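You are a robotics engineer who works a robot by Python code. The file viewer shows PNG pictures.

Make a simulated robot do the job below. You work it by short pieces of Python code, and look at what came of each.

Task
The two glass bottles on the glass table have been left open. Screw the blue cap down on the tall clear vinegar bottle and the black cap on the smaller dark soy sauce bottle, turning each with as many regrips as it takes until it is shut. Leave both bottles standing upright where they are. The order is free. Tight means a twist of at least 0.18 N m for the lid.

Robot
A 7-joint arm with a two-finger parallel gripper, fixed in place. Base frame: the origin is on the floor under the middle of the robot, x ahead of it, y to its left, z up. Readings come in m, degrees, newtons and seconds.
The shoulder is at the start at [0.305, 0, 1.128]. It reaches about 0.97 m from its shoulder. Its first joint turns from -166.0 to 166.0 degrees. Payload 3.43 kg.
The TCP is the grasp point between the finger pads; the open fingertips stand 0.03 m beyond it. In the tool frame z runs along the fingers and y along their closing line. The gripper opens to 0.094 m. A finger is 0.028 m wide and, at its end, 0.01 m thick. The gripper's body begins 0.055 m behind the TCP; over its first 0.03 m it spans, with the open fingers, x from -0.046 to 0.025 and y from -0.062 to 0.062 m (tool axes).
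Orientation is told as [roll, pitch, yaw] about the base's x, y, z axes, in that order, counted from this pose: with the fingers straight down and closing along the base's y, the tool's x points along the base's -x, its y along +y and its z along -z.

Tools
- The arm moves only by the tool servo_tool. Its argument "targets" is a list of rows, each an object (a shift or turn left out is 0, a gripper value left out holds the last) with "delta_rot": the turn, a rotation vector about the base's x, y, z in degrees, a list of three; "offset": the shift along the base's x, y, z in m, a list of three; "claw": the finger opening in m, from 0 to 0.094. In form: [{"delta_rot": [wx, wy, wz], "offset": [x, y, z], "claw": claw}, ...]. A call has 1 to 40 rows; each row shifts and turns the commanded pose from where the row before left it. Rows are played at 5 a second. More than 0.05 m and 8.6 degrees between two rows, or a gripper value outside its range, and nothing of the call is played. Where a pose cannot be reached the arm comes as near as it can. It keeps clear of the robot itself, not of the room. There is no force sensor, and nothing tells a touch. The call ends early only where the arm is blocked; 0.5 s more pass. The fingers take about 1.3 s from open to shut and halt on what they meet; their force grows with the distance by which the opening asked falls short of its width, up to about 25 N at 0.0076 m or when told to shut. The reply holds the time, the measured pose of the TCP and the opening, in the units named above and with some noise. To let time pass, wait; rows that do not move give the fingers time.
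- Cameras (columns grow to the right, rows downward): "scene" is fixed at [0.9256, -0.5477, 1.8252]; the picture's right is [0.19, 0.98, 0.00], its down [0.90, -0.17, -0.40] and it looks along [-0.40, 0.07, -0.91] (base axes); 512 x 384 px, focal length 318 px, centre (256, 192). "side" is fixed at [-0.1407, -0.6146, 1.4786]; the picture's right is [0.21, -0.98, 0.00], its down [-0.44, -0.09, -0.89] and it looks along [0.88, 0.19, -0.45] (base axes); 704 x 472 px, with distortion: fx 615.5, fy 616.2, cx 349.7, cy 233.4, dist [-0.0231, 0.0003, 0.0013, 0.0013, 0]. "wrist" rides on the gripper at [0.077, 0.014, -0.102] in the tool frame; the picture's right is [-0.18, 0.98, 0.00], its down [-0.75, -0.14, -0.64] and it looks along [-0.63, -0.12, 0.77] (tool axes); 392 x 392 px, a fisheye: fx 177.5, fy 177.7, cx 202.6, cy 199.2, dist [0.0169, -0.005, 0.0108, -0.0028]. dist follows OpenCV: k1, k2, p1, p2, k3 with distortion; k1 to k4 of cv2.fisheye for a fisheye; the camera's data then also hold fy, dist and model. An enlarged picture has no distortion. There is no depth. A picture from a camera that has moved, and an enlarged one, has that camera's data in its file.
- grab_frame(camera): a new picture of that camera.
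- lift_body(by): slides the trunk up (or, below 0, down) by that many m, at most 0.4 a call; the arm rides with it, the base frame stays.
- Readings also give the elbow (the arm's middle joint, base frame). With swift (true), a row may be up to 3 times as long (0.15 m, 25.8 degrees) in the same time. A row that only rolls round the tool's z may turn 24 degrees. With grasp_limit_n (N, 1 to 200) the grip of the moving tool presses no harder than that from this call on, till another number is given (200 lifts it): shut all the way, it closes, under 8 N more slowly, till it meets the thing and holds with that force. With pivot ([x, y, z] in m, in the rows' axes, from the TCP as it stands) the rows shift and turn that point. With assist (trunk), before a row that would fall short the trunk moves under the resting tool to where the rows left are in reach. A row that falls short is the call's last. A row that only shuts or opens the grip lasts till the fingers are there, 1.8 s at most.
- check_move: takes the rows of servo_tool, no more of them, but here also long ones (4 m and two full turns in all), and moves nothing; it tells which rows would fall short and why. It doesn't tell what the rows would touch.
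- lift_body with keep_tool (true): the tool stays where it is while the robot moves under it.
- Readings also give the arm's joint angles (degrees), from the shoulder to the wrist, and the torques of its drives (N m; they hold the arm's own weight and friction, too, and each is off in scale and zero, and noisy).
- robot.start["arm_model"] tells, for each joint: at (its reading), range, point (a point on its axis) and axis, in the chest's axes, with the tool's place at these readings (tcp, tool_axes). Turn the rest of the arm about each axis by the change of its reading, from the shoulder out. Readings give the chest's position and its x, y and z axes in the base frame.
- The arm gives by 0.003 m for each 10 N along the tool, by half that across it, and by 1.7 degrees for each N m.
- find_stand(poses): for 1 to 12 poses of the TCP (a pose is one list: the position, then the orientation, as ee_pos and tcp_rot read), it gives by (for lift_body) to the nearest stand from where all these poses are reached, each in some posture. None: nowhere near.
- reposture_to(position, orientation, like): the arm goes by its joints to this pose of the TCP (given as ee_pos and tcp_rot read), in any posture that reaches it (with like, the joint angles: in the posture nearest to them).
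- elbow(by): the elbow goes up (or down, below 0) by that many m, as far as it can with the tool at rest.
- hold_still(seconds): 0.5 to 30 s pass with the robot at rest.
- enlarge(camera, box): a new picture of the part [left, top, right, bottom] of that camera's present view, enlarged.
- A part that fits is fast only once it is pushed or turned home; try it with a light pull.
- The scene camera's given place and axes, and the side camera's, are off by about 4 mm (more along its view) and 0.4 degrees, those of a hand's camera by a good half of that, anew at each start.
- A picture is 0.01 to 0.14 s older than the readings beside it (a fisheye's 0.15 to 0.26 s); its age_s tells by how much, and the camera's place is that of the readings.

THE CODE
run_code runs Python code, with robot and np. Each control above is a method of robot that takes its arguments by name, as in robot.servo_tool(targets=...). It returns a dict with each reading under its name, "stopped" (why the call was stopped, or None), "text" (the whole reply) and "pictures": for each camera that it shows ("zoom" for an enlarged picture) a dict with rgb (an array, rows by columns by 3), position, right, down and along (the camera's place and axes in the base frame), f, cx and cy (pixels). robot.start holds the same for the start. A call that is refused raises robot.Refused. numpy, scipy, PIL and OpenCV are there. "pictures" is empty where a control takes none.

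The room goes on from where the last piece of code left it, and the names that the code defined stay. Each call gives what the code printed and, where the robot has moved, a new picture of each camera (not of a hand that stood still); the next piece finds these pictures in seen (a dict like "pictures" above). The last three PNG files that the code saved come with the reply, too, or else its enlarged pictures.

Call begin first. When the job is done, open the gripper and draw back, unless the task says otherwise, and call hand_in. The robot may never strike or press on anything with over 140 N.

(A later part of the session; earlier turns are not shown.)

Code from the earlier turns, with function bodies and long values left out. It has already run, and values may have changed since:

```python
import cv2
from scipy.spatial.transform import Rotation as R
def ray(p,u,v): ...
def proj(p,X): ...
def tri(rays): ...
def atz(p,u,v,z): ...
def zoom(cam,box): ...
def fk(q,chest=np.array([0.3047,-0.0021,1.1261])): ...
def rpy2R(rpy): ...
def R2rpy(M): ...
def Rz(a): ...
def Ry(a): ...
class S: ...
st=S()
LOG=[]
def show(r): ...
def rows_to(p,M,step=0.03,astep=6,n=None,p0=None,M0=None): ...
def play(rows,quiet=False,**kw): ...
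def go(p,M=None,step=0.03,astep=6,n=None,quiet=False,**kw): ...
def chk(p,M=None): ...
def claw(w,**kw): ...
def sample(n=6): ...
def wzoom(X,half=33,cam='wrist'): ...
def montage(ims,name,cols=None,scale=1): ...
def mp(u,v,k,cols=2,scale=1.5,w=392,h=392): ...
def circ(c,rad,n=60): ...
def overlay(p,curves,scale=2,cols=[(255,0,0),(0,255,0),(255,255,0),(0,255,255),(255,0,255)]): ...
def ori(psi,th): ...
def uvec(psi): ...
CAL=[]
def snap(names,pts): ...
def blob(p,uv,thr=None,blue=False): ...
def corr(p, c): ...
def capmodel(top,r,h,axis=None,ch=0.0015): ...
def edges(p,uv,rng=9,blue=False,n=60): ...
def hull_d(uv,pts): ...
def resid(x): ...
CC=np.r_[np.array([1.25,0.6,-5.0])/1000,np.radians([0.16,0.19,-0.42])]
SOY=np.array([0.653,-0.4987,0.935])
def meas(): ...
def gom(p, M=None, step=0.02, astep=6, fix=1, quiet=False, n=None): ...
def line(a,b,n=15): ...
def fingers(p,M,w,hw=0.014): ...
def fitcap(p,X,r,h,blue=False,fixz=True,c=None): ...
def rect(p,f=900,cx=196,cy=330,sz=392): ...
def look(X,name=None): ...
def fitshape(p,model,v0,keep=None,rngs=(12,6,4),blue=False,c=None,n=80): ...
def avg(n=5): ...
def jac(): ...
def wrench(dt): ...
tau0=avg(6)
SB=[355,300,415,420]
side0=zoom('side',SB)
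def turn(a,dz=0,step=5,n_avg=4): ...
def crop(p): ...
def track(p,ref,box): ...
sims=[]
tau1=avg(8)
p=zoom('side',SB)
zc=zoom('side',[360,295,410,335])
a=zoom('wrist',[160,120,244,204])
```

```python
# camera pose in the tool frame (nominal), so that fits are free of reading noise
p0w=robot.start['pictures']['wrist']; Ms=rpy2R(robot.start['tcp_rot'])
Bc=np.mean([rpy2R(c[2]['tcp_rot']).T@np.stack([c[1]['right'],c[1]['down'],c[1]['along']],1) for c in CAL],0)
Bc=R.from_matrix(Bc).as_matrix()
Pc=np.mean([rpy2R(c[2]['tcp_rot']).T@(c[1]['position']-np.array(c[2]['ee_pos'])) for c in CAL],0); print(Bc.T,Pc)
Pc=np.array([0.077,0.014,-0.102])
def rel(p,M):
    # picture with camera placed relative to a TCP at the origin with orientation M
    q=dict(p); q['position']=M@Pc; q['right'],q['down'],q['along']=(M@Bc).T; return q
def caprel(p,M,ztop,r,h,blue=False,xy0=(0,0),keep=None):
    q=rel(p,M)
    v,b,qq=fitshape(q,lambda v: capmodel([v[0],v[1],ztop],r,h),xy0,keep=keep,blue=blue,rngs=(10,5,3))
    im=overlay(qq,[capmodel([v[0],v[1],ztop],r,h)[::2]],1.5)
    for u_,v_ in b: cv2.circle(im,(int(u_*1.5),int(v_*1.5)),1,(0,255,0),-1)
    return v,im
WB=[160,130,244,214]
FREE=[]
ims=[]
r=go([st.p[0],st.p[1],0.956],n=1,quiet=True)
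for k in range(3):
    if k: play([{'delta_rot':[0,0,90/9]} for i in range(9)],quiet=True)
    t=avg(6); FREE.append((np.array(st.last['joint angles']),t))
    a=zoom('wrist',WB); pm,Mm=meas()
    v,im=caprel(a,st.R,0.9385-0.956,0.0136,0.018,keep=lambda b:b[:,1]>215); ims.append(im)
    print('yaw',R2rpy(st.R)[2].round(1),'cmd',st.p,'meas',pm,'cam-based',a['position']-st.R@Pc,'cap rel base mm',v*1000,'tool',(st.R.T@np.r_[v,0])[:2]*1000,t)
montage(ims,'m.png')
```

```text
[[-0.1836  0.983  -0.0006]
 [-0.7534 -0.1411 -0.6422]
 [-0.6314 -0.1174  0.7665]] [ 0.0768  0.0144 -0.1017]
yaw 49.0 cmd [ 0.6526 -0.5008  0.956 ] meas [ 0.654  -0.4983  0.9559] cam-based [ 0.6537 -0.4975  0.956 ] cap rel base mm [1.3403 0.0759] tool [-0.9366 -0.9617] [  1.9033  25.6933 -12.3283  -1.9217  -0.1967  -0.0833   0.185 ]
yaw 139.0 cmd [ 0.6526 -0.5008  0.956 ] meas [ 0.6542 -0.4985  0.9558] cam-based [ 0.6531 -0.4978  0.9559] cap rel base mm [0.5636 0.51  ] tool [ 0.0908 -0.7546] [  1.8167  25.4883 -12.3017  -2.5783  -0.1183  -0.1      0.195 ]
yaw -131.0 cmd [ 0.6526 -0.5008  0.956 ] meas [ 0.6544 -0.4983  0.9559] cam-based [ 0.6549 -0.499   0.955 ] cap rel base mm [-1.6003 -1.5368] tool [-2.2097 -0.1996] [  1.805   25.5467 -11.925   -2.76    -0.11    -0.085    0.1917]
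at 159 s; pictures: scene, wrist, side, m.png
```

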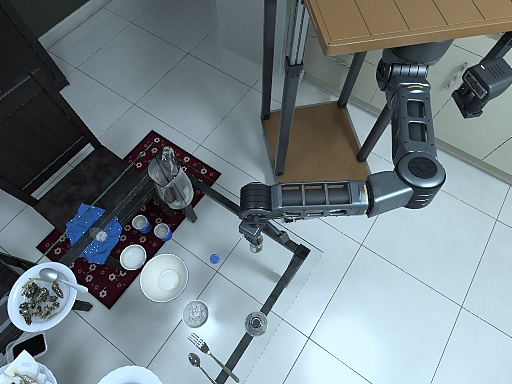

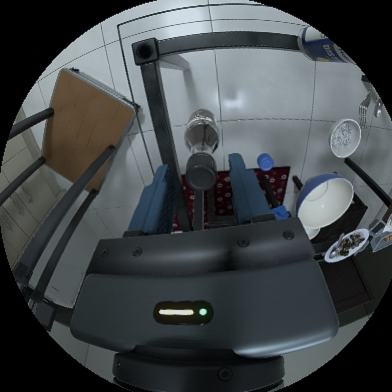

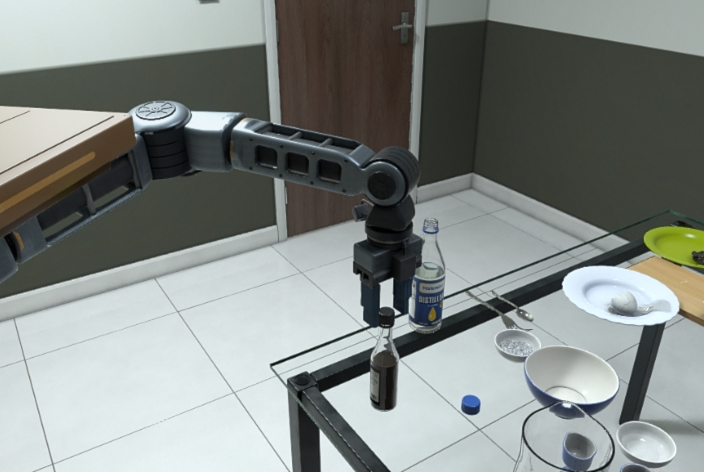

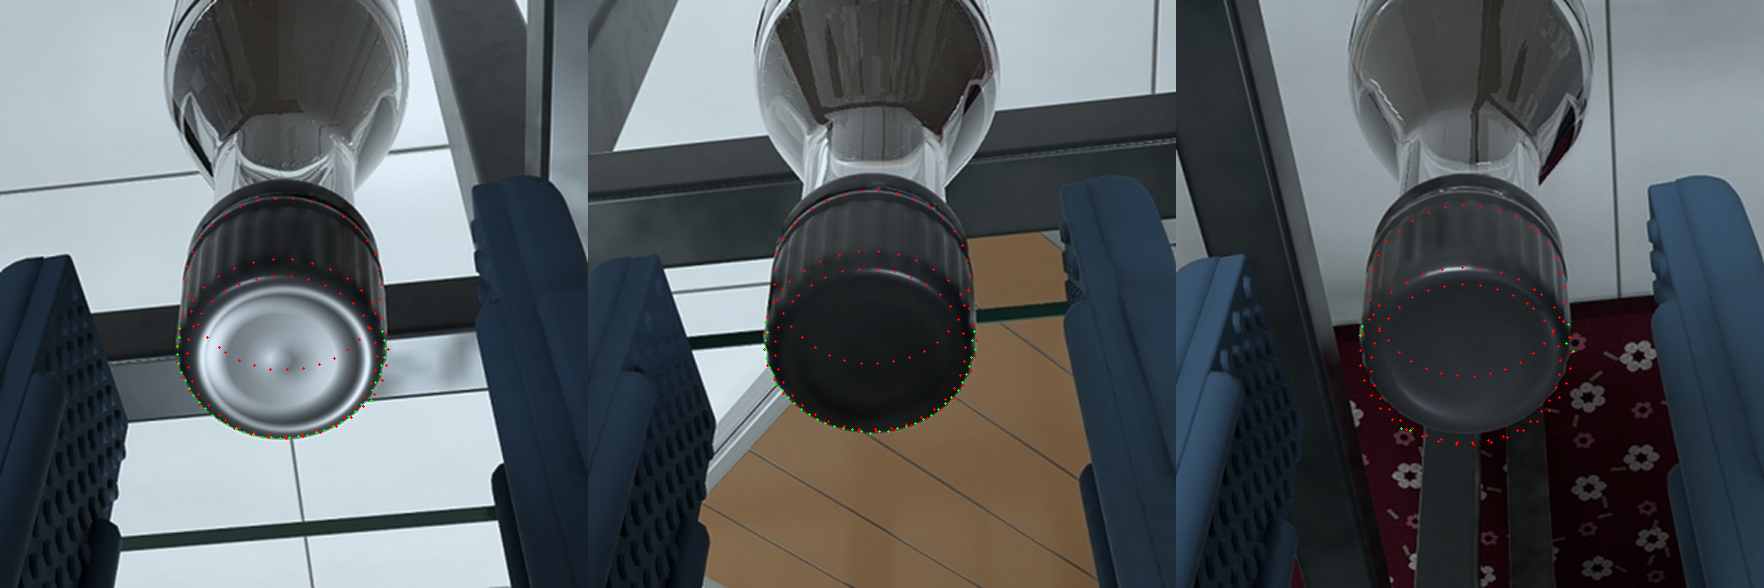

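```python
r=go([st.p[0],st.p[1],0.9545],n=1,quiet=True)
tau0=(avg(8)*8+FREE[-1][1]*6)/14
r=play([{'claw':0.036},{'claw':0.0}])
def state(n=3):
    t=avg(n); w=wrench(t-tau0)
    print('cmd',st.p,'yaw %.1f'%R2rpy(st.R)[2],'meas',st.last['ee_pos'],st.last['tcp_rot'],'open',st.last['opening'],'F',np.round(w,3),'d7 %.3f'%(t-tau0)[6],'chest',st.last['chest position'][2]); return w
w=state(); ims=[zoom('wrist',WB)]; sims=[crop(zoom('side',SB))]
for i in range(4):
    go(st.p+[0,0,-0.003],n=2,quiet=True); w=state(); ims.append(zoom('wrist',WB))
    print('   cap slip px',track(ims[-1],ims[0],(150,165,240,215)))
    if w[2]<-28: break
sims.append(crop(zoom('side',SB)))
montage(ims,'m.png',3); montage(sims,'s.png')
```

```text
t 164.8 pos [0.6553, -0.5001, 0.9556] rot [0.0, 0.2, -131.2] open 0.0269 stop None | err mm [2.7 0.7 1.1] rot err [ 0.15 -0.13 -0.2 ]
   q [15.2, 100.3, 95.6, 86.1, 79.5, 85.4, -149.2] tau [1.79, 25.43, -12.75, -3.37, -0.12, -0.15, 0.16] chest z 1.1157
cmd [ 0.6526 -0.5008  0.9545] yaw -131.0 meas [0.6553, -0.5001, 0.9556] [0.0, 0.2, -131.2] open 0.0269 F [ 0.334 -0.362  0.301 -0.035] d7 0.035 chest 1.1157
cmd [ 0.6526 -0.5008  0.9515] yaw -131.0 meas [0.6556, -0.4976, 0.9543] [0.1, 0.1, -131.2] open 0.0269 F [ 0.362  0.627 -6.029  0.022] d7 -0.022 chest 1.1157
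   cap slip px (0, 0, 1.0)
cmd [ 0.6526 -0.5008  0.9485] yaw -131.0 meas [0.6557, -0.4978, 0.9543] [0.1, 0.1, -131.2] open 0.0269 F [  0.426  -0.111 -12.656  -0.025] d7 0.025 chest 1.1158
   cap slip px (0, 0, 1.0)
cmd [ 0.6526 -0.5008  0.9455] yaw -131.0 meas [0.6537, -0.5008, 0.9556] [0.1, 0.3, -131.2] open 0.0269 F [ -0.462  -1.585 -19.52   -0.011] d7 0.012 chest 1.115
   cap slip px (0, 0, 1.0)
cmd [ 0.6526 -0.5008  0.9425] yaw -131.0 meas [0.6534, -0.5004, 0.9555] [0.2, 0.3, -131.3] open 0.0269 F [ -0.671  -0.65  -26.026   0.028] d7 -0.028 chest 1.115
   cap slip px (0, 0, 1.0)
at 175 s; pictures: scene, wrist, side, m.png, s.png
```

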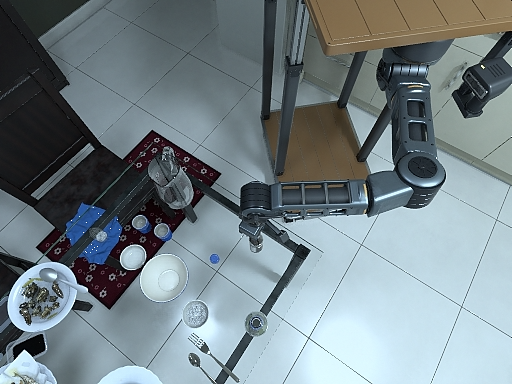

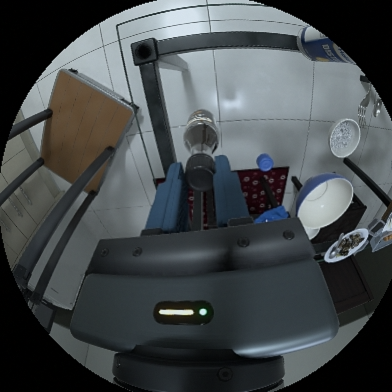

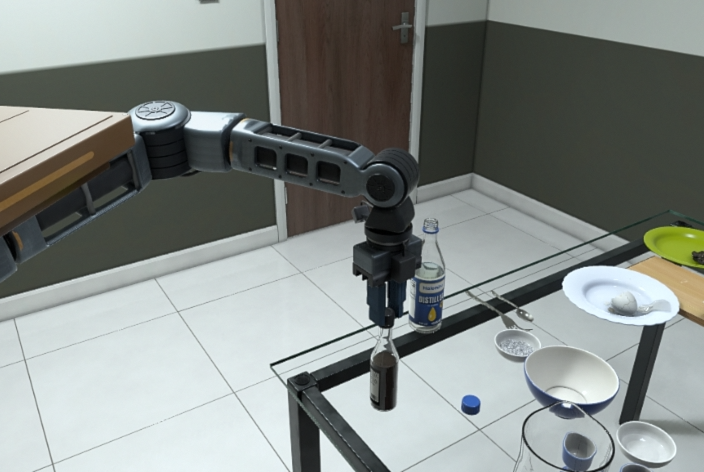

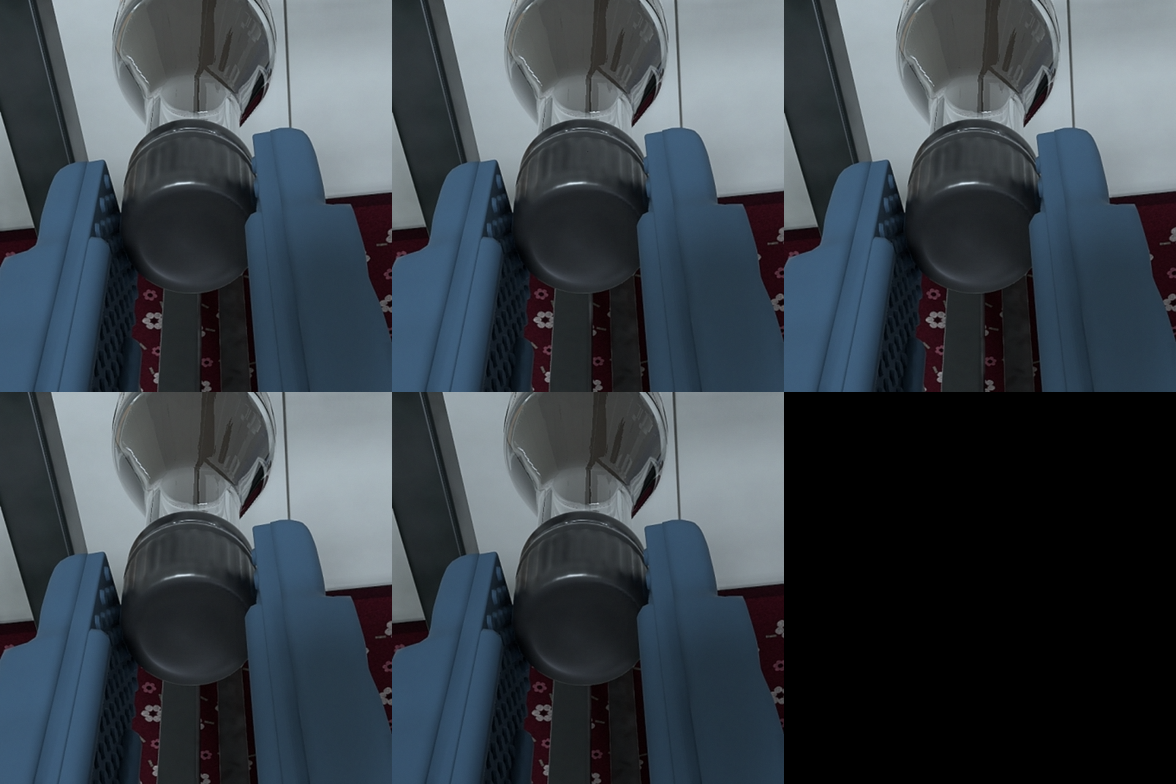

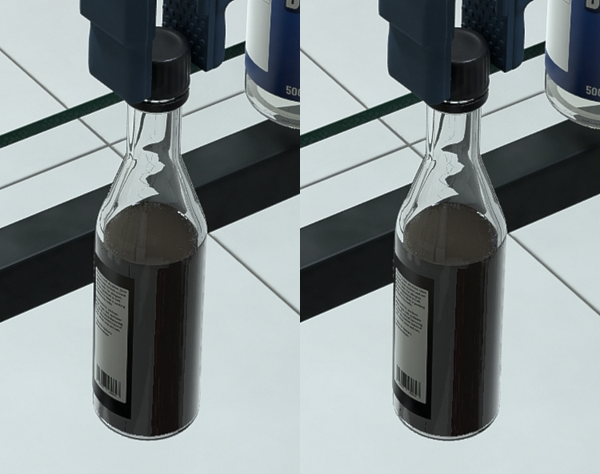

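```python
go(st.p+[0,0,-0.002],n=1,quiet=True)
side1=zoom('side',SB); w0=ims[0]
sims=[crop(side1)]; ims=[]
for i in range(8):
    w=turn(-8,step=2.7,n_avg=5)
    p=zoom('side',SB); tr=track(p,side1,(305,340,345,420)); a=zoom('wrist',WB)
    print('   label',tr,'slip',track(a,w0,(150,165,240,215)))
    if i%2: sims.append(crop(p)); ims.append(a)
    if abs(w[3])>0.23 or np.linalg.norm(w[:2])>5 or tr[0]<-3: break
sims.append(crop(p)); ims.append(a)
montage(sims,'s.png'); montage(ims,'m.png',3)
```

```text
yaw cmd -139.0 meas [0.1, -0.1, -139.1] q7 -141.4 cmdz 0.9405 [0.6524, -0.4986, 0.9542] open 0.0269 F [ -1.047  -0.308 -30.813  -0.02 ]
   label (0, 0, 1.0) slip (-1, 1, 0.97)
yaw cmd -147.0 meas [0.2, 0.1, -147.0] q7 -133.5 cmdz 0.9405 [0.6523, -0.5, 0.9552] open 0.0269 F [  0.946  -1.085 -30.51   -0.011]
   label (0, 0, 1.0) slip (-1, 1, 0.9)
yaw cmd -155.0 meas [0.2, 0.0, -154.9] q7 -125.5 cmdz 0.9405 [0.6524, -0.5002, 0.9551] open 0.0269 F [  1.256  -1.143 -30.054  -0.043]
   label (0, 0, 0.99) slip (-4, 2, 0.85)
yaw cmd -163.0 meas [0.4, 0.0, -162.8] q7 -117.8 cmdz 0.9405 [0.6523, -0.4999, 0.955] open 0.0269 F [  0.695  -2.215 -29.67    0.002]
   label (0, 0, 0.99) slip (-7, 3, 0.77)
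yaw cmd -171.0 meas [0.3, 0.0, -171.2] q7 -109.3 cmdz 0.9405 [0.6524, -0.5, 0.9549] open 0.0269 F [  0.976  -1.257 -29.326  -0.047]
   label (0, -1, 0.98) slip (-6, 3, 0.68)
yaw cmd -179.0 meas [0.4, 0.2, -179.1] q7 -101.6 cmdz 0.9405 [0.652, -0.4998, 0.9548] open 0.0269 F [ -0.605  -1.648 -30.136  -0.023]
   label (0, 0, 0.99) slip (-7, 4, 0.61)
yaw cmd 173.0 meas [0.3, 0.3, 173.1] q7 -94.0 cmdz 0.9405 [0.652, -0.4999, 0.9547] open 0.0269 F [ -0.17   -0.829 -29.992  -0.009]
   label (0, 0, 0.99) slip (-20, 9, 0.59)
yaw cmd 165.0 meas [0.3, 0.3, 165.0] q7 -85.8 cmdz 0.9405 [0.6539, -0.4999, 0.9541] open 0.0269 F [ -0.369  -0.167 -30.497  -0.024]
   label (0, 0, 1.0) slip (9, 3, 0.66)
at 203 s; pictures: scene, wrist, side, s.png, m.png
```

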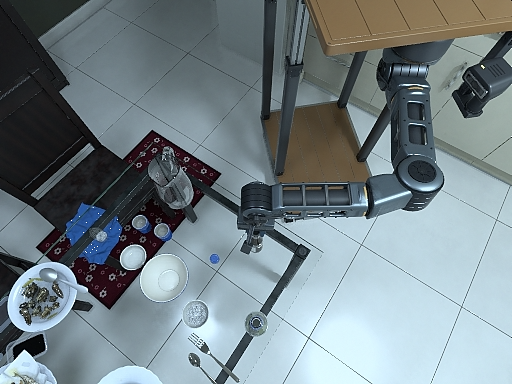

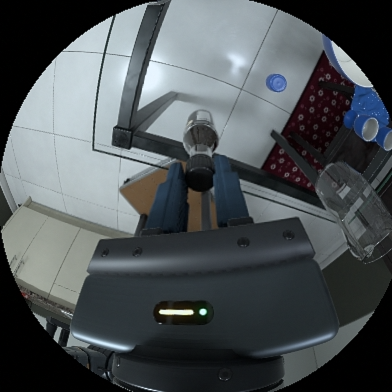

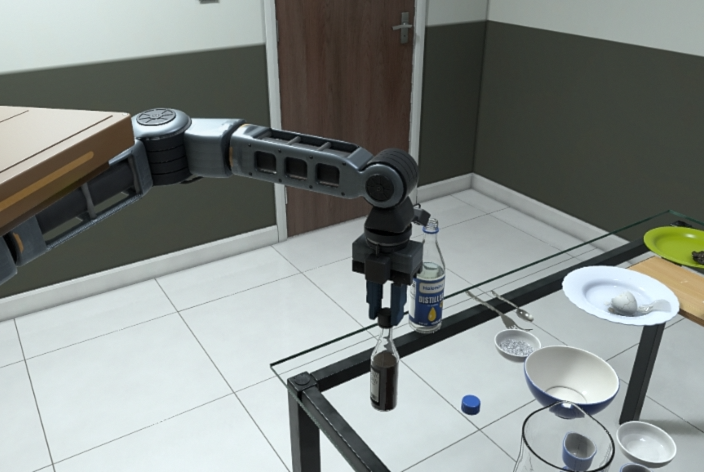

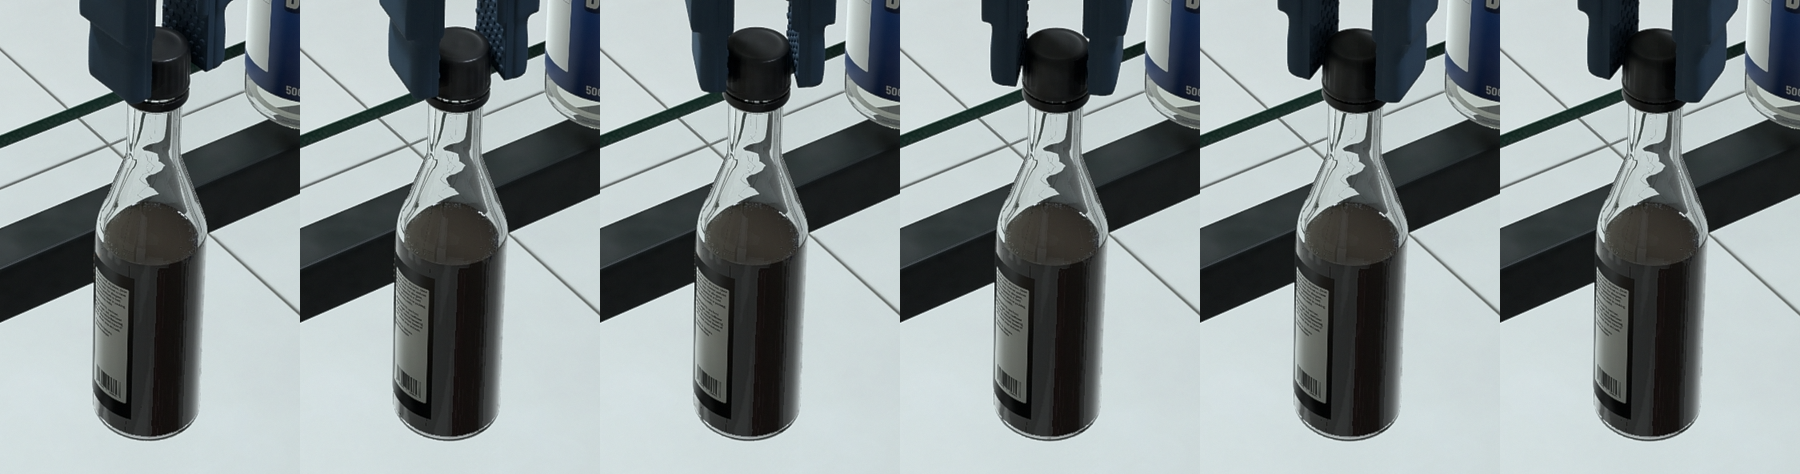

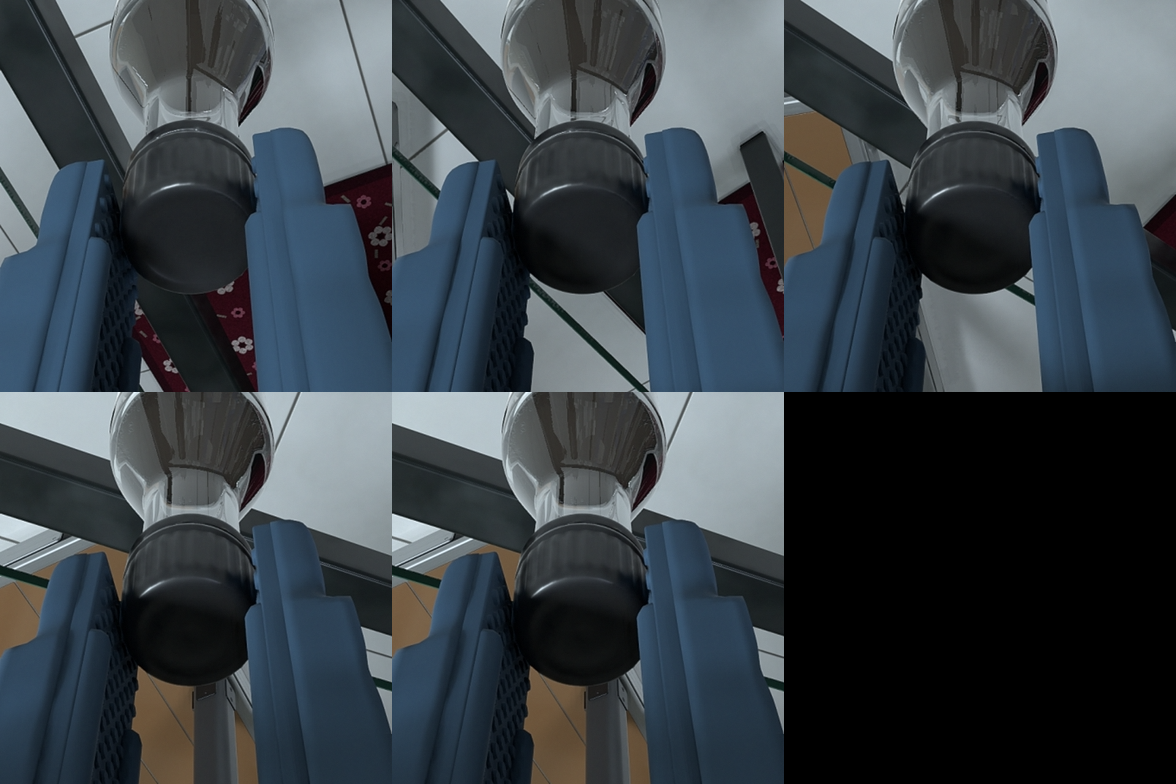

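```python
sims=[]; ims=[]
for i in range(16):
    w=turn(-7,-0.00005,step=2.4,n_avg=5)
    p=zoom('side',SB); tr=track(p,side1,(305,340,345,420))
    print('   label',tr)
    if i%4==3: sims.append(crop(p))
    if abs(w[3])>0.09 or np.linalg.norm(w[:2])>5 or tr[0]<-2: break
sims.append(crop(p))
montage(sims,'s.png'); montage([zoom('wrist',WB)],'m.png',scale=1.5)
```

```text
yaw cmd 158.0 meas [0.3, 0.3, 157.9] q7 -78.7 cmdz 0.9404 [0.6544, -0.5, 0.954] open 0.0269 F [  0.874  -1.71  -30.7    -0.036]
   label (0, 0, 0.99)
yaw cmd 151.0 meas [0.2, 0.4, 151.1] q7 -71.9 cmdz 0.9404 [0.654, -0.5001, 0.9539] open 0.0269 F [ -0.583  -0.478 -28.005  -0.058]
   label (0, 0, 0.99)
yaw cmd 144.0 meas [-0.1, 0.4, 144.0] q7 -64.9 cmdz 0.9403 [0.6538, -0.5002, 0.9538] open 0.0269 F [  0.139  -0.751 -28.294  -0.104]
   label (-1, -1, 0.98)
at 214 s; pictures: scene, wrist, side, s.png, m.png
```

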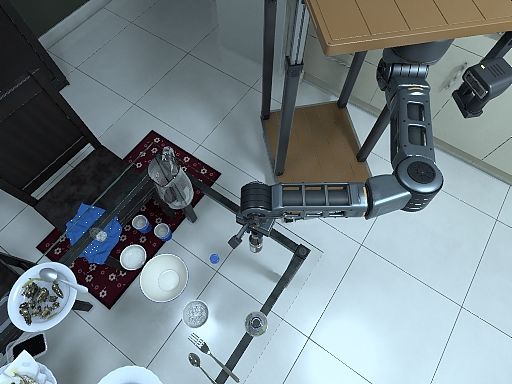

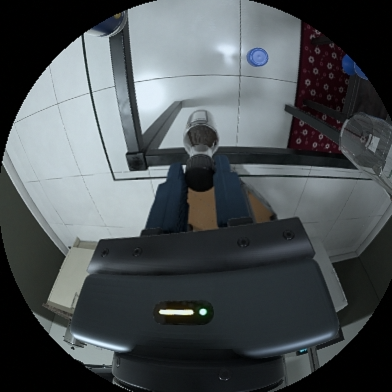

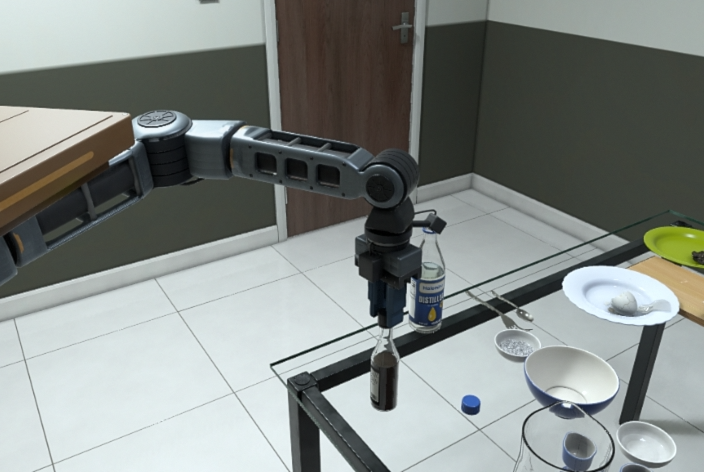

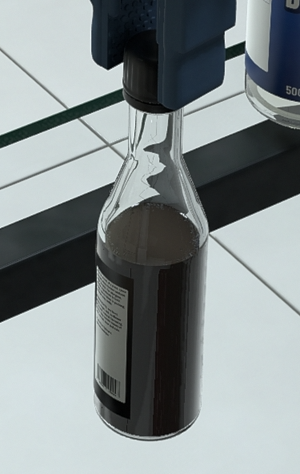

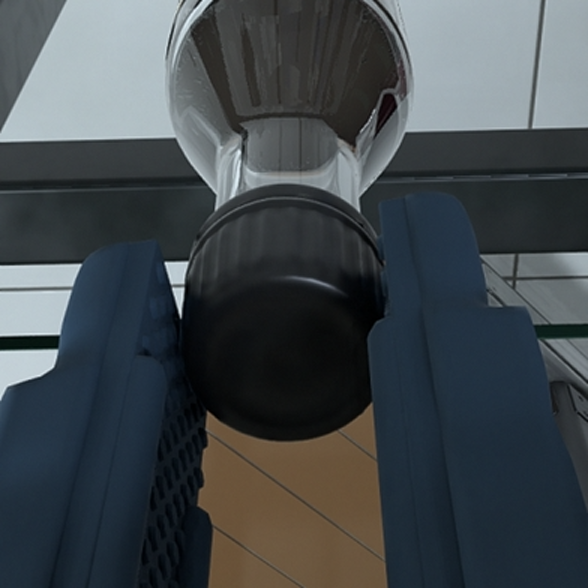

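```python
w1=zoom('wrist',WB)
go(st.p+[0,0,-0.003],n=2,quiet=True); state(6)
sims=[]; ims=[w1]
for i in range(8):
    w=turn(-3,0,step=1.5,n_avg=10)
    p=zoom('side',SB); tr=track(p,side1,(305,340,345,420)); a=zoom('wrist',WB)
    print('   label',tr,'cap',track(a,w1,(150,270,230,305)))
    if i%2==1: sims.append(crop(p))
    if abs(w[3])>0.235 or np.linalg.norm(w[:2])>5 or tr[0]<-3: break
sims.append(crop(p)); ims.append(a)
montage(sims,'s.png'); montage(ims,'m.png',scale=1.5)
```

```text
cmd [ 0.6526 -0.5008  0.9373] yaw 144.0 meas [0.6539, -0.5001, 0.9536] [0.0, 0.4, 144.0] open 0.0269 F [ -1.225  -0.372 -34.145  -0.004] d7 0.003 chest 1.1151
yaw cmd 141.0 meas [0.2, 0.4, 141.1] q7 -62.0 cmdz 0.9373 [0.653, -0.5004, 0.953] open 0.0269 F [ -1.214  -0.789 -34.359  -0.053]
   label (-1, -1, 0.98) cap (0, 1, 0.99)
yaw cmd 138.0 meas [0.1, 0.7, 138.2] q7 -59.2 cmdz 0.9373 [0.6528, -0.5003, 0.9528] open 0.0269 F [ -0.805  -0.652 -33.928  -0.08 ]
   label (-2, -2, 0.96) cap (0, 1, 0.99)
yaw cmd 135.0 meas [0.1, 0.3, 134.8] q7 -55.8 cmdz 0.9373 [0.6529, -0.5005, 0.9526] open 0.0267 F [ -1.058  -0.607 -33.701  -0.075]
   label (-2, -2, 0.95) cap (0, 1, 0.98)
yaw cmd 132.0 meas [0.2, 0.3, 132.2] q7 -53.0 cmdz 0.9373 [0.6537, -0.4998, 0.9528] open 0.0267 F [ -0.474   0.421 -33.52   -0.06 ]
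   label (-4, -3, 0.94) cap (1, 2, 0.95)
at 241 s; pictures: scene, wrist, side, s.png, m.png
```

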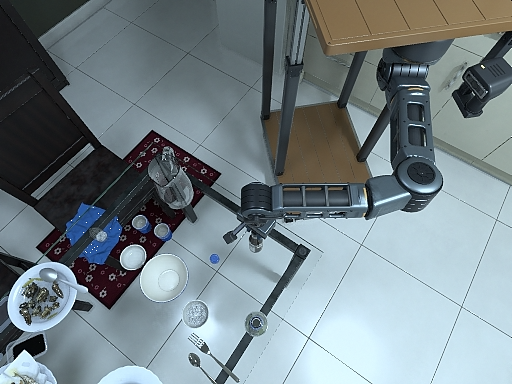

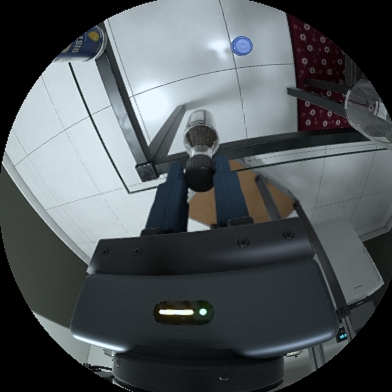

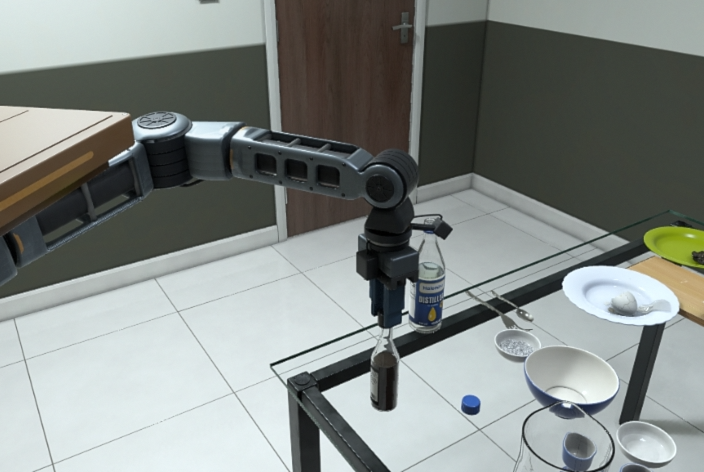

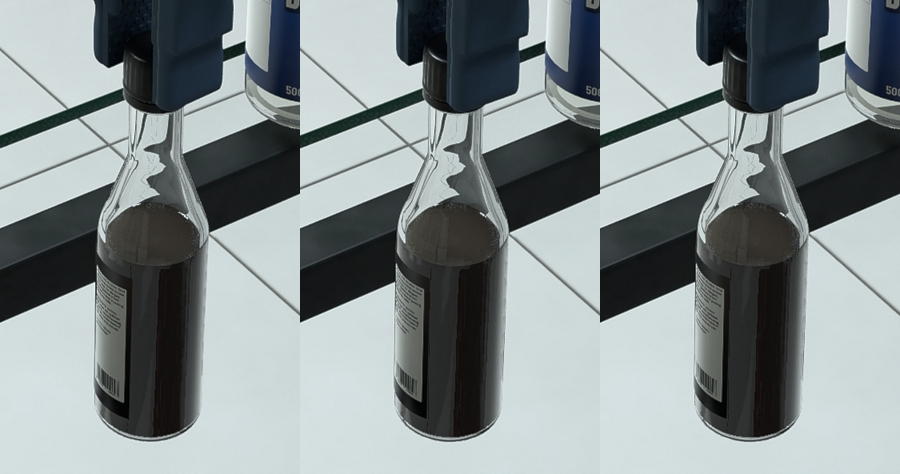

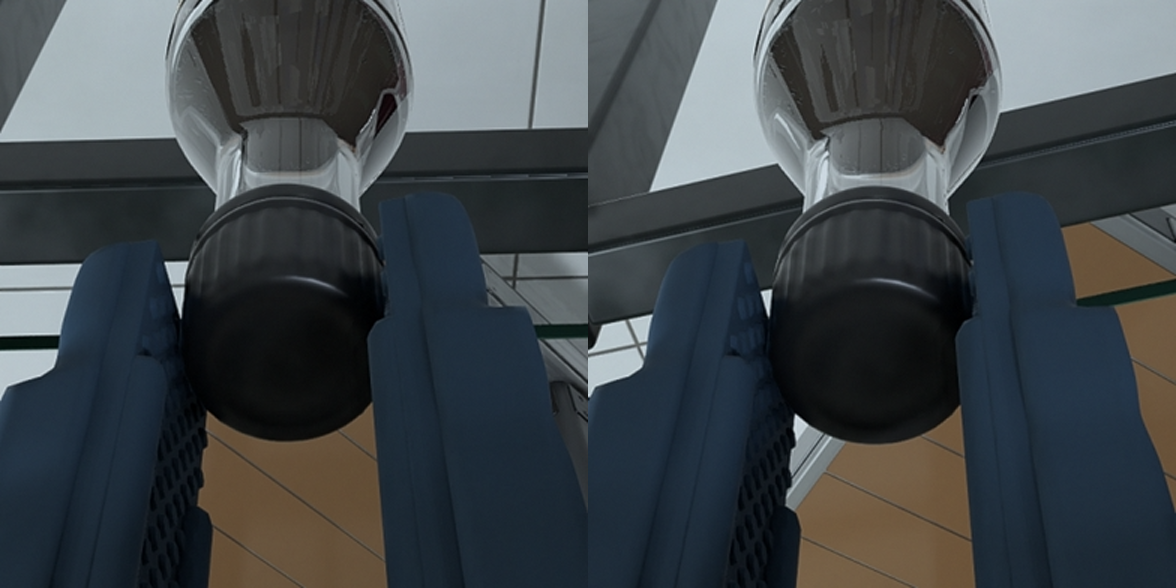

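```python
for a_,b_,c in LOG[-20:]:
    print(c['t'],'cmd yaw %.1f'%R2rpy(b_)[2],c['tcp_rot'][2],'q7',c['joint angles'][6],'d7 %.2f'%(c['joint torques'][6]-tau0[6]))
print(tau0)
def prof(p,row,c0=280,c1=420):
    return p['rgb'][row-3:row+4,c0:c1].astype(float).mean((0,2))
import matplotlib; matplotlib.use('Agg'); import matplotlib.pyplot as plt
now=zoom('side',SB)
montage([x_['rgb'][240:450,280:420] for x_ in (side0,side1,now)],'s.png',scale=3)
```

```text
169.0 cmd yaw -131.0 -131.2 q7 -149.2 d7 0.00
171.1 cmd yaw -131.0 -131.2 q7 -149.3 d7 -0.14
173.2 cmd yaw -131.0 -131.3 q7 -149.4 d7 -0.05
175.5 cmd yaw -131.0 -131.1 q7 -149.1 d7 0.04
176.4 cmd yaw -139.0 -139.1 q7 -141.5 d7 0.08
179.8 cmd yaw -147.0 -146.9 q7 -133.6 d7 0.00
183.2 cmd yaw -155.0 -154.8 q7 -125.6 d7 0.03
186.6 cmd yaw -163.0 -162.7 q7 -117.9 d7 0.03
190.1 cmd yaw -171.0 -171.1 q7 -109.3 d7 -0.05
193.6 cmd yaw -179.0 -179.0 q7 -101.7 d7 0.06
197.2 cmd yaw 173.0 173.3 q7 -94.0 d7 -0.01
200.9 cmd yaw 165.0 165.0 q7 -85.7 d7 0.02
204.4 cmd yaw 158.0 157.9 q7 -78.7 d7 0.04
207.9 cmd yaw 151.0 151.2 q7 -72.1 d7 0.07
211.4 cmd yaw 144.0 144.3 q7 -65.2 d7 0.13
214.8 cmd yaw 144.0 144.0 q7 -64.9 d7 0.04
218.5 cmd yaw 141.0 141.5 q7 -62.6 d7 0.15
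224.2 cmd yaw 138.0 138.6 q7 -59.6 d7 0.26
230.1 cmd yaw 135.0 135.4 q7 -56.2 d7 0.21
235.8 cmd yaw 132.0 132.5 q7 -53.4 d7 0.21
[  1.7957  25.595  -12.0207  -2.9079  -0.1321  -0.0793   0.175 ]
Traceback (most recent call last):
  File "code33", line 7, in <module>
    import matplotlib; matplotlib.use('Agg'); import matplotlib.pyplot as plt
    ^^^^^^^^^^^^^^^^^
ModuleNotFoundError: No module named 'matplotlib'
at 241 s; pictures: none, as the robot has not moved
```

```python
r=go([st.p[0],st.p[1],0.9530],n=6,quiet=True); state(4)
now=zoom('side',SB)
montage([x_['rgb'][240:450,280:420] for x_ in (side0,side1,now)],'s.png',scale=3)
```

```text
cmd [ 0.6526 -0.5008  0.953 ] yaw 132.0 meas [0.6527, -0.4989, 0.9531] [0.0, 0.0, 132.2] open 0.0267 F [-0.092 -0.044  2.052  0.006] d7 -0.008 chest 1.1145
at 244 s; pictures: scene, wrist, side, s.png
```

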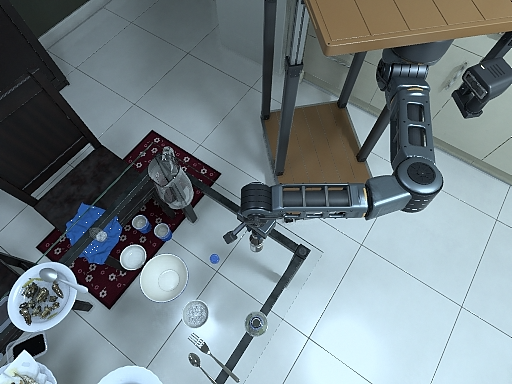

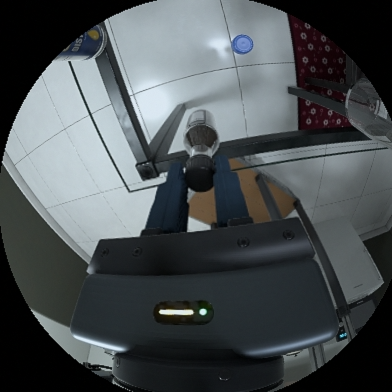

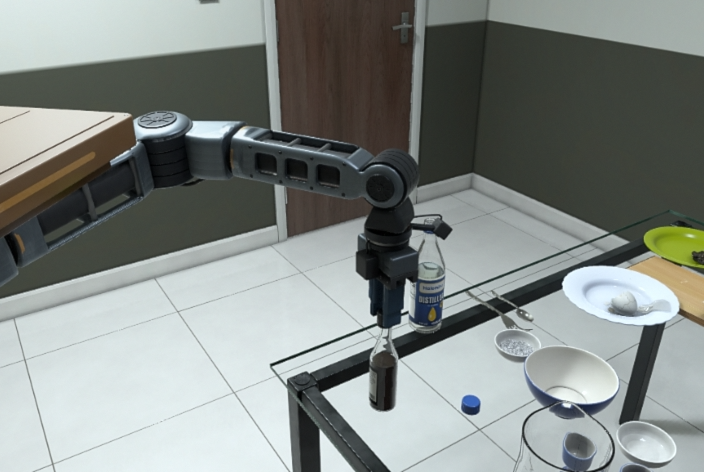

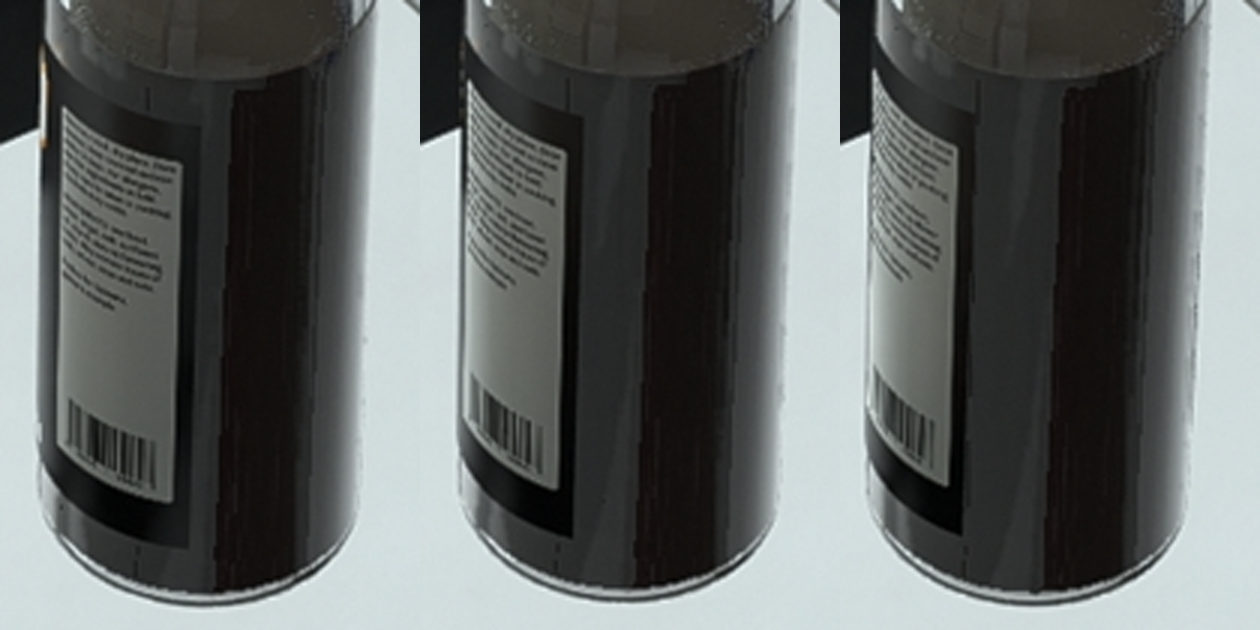

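```python
r=play([{'delta_rot':[0,0,3]} for i in range(11)]); print('d7',r['joint torques'][6]-tau0[6])
r=go(st.p+[0,0,-0.001],n=1,quiet=True)
r=play([{'claw':0.031},{'claw':0.036},{'claw':0.046}])
r=go([st.p[0],st.p[1],0.9535],n=1,quiet=True)
tau0=avg(12); print(tau0)
side2=zoom('side',SB); a=zoom('wrist',WB)
v,im=caprel(a,st.R,0.9375-0.9535,0.0136,0.018,keep=lambda b:b[:,1]>215); print('tool',(st.R.T@np.r_[v,0])[:2]*1000)
montage([x_['rgb'][240:450,280:420] for x_ in (side0,now,side2)],'s.png',scale=3); montage([im],'m.png')
```

```text
t 247.0 pos [0.6532, -0.4994, 0.953] rot [0.1, 0.0, 164.8] open 0.0267 stop None | err mm [0.6 1.4 0. ] rot err [-0.1   0.03 -0.2 ]
   q [15.0, 98.3, 93.3, 86.3, 81.5, 87.3, -85.6] tau [1.69, 25.82, -12.58, -2.87, -0.05, -0.14, 0.21] chest z 1.1138
d7 0.034999999999999976
t 249.4 pos [0.6527, -0.4995, 0.9526] rot [0.0, -0.1, 164.9] open 0.0457 stop None | err mm [0.1 1.3 0.6] rot err [ 0.03  0.1  -0.1 ]
   q [15.0, 98.3, 93.3, 86.2, 81.4, 87.4, -85.6] tau [2.07, 25.69, -12.77, -2.59, -0.19, -0.13, 0.23] chest z 1.1138
[  2.0242  25.6442 -12.2617  -2.6658  -0.1517  -0.0642   0.1775]
tool [-0.8301 -0.9189]
at 256 s; pictures: scene, wrist, side, s.png, m.png
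```

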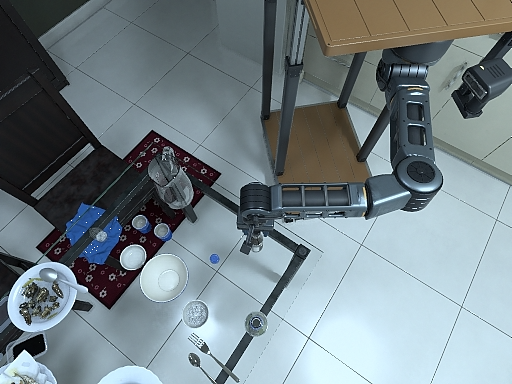

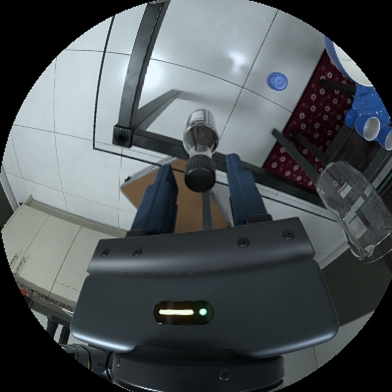

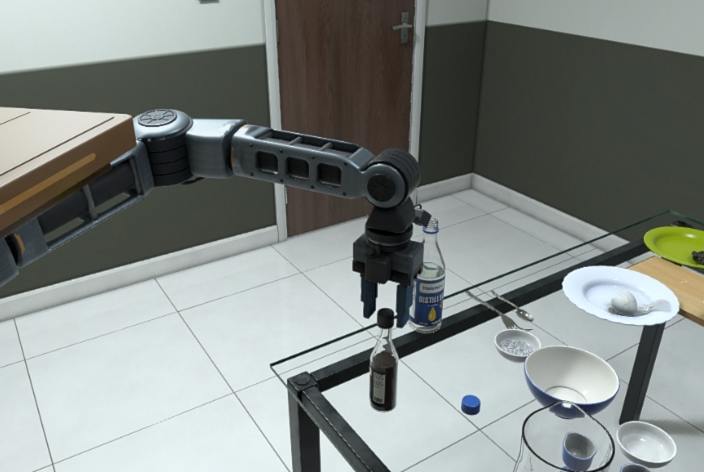

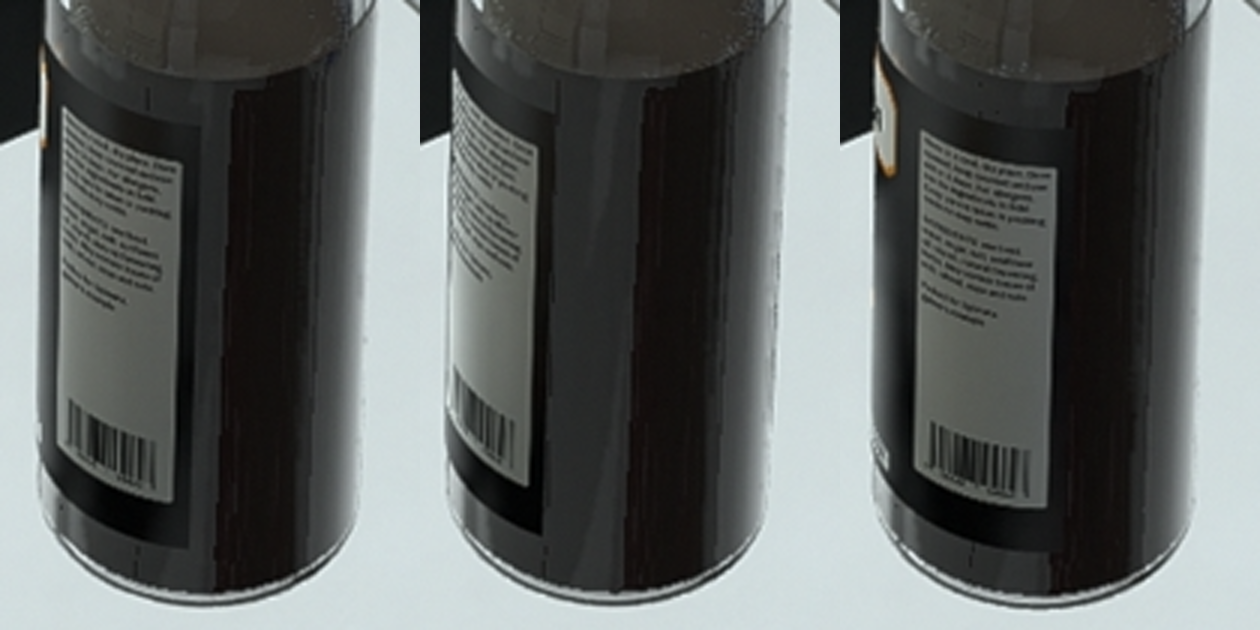

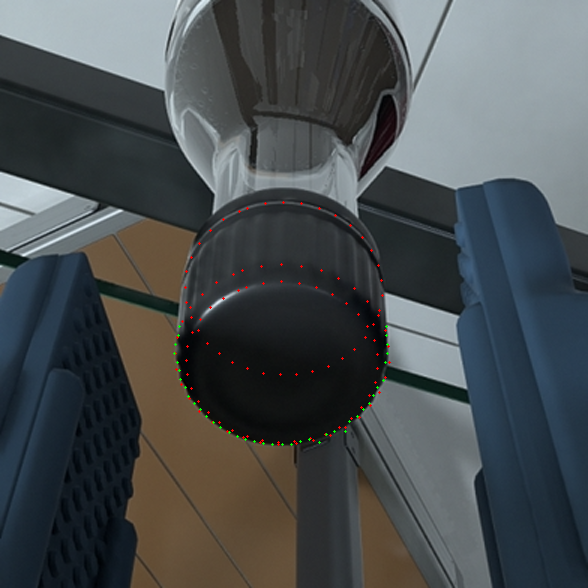

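```python
r=play([{'claw':0.036},{'claw':0.0}],quiet=True)
w1=zoom('wrist',WB)
go(st.p+[0,0,-0.019],n=6,quiet=True); state(2)
a0=zoom('wrist',WB); print('cap',track(a0,w1,(150,270,230,305)))
for i in range(5):
    r=play([{'delta_rot':[0,0,-3]}],quiet=True); w=wrench(np.array(r['joint torques'])-tau0)
    print(r['t'],'cmd %.1f'%R2rpy(st.R)[2],r['tcp_rot'],'q7',r['joint angles'][6],r['ee_pos'],r['opening'],'d7 %.2f'%(r['joint torques'][6]-tau0[6]),np.round(w,2))
a1=zoom('wrist',WB); print('cap',track(a1,w1,(150,270,230,305)))
go(st.p+[0,0,0.018],n=4,quiet=True); state(2)
side3=zoom('side',SB)
montage([x_['rgb'][240:450,280:420] for x_ in (side0,side2,side3)],'s.png',scale=3); montage([w1,a0,a1],'m.png',scale=1.3)
```

```text
cmd [ 0.6526 -0.5008  0.9345] yaw 165.0 meas [0.6537, -0.4993, 0.952] [0.2, 0.4, 164.8] open 0.0266 F [  0.838  -1.903 -38.757   0.043] d7 -0.043 chest 1.1146
cap (-3, 7, 0.98)
260.5 cmd 162.0 [0.2, 0.3, 162.3] q7 -83.1 [0.6548, -0.4995, 0.9502] 0.0272 d7 0.25 [  0.74  -1.81 -37.66  -0.25]
261.1 cmd 159.0 [0.3, 0.5, 159.6] q7 -80.5 [0.6544, -0.4991, 0.9502] 0.0267 d7 0.24 [ -0.06  -2.39 -34.05  -0.24]
261.7 cmd 156.0 [0.3, 0.4, 156.2] q7 -77.1 [0.6548, -0.4991, 0.9501] 0.0267 d7 0.27 [ -0.44  -1.45 -34.06  -0.27]
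262.1 cmd 153.0 [0.1, 0.5, 153.7] q7 -74.7 [0.6543, -0.4993, 0.95] 0.0267 d7 0.21 [  0.25  -0.78 -34.73  -0.22]
262.5 cmd 150.0 [0.0, 0.2, 150.6] q7 -71.2 [0.6552, -0.4998, 0.9499] 0.0267 d7 0.24 [  0.36  -0.62 -35.16  -0.24]
cap (-1, 11, 0.88)
cmd [ 0.6526 -0.5008  0.9525] yaw 150.0 meas [0.6546, -0.5007, 0.9516] [-0.2, -0.3, 150.1] open 0.0267 F [ 0.018 -0.134  2.122 -0.002] d7 0.002 chest 1.1144
at 265 s; pictures: scene, wrist, side, s.png, m.png
```

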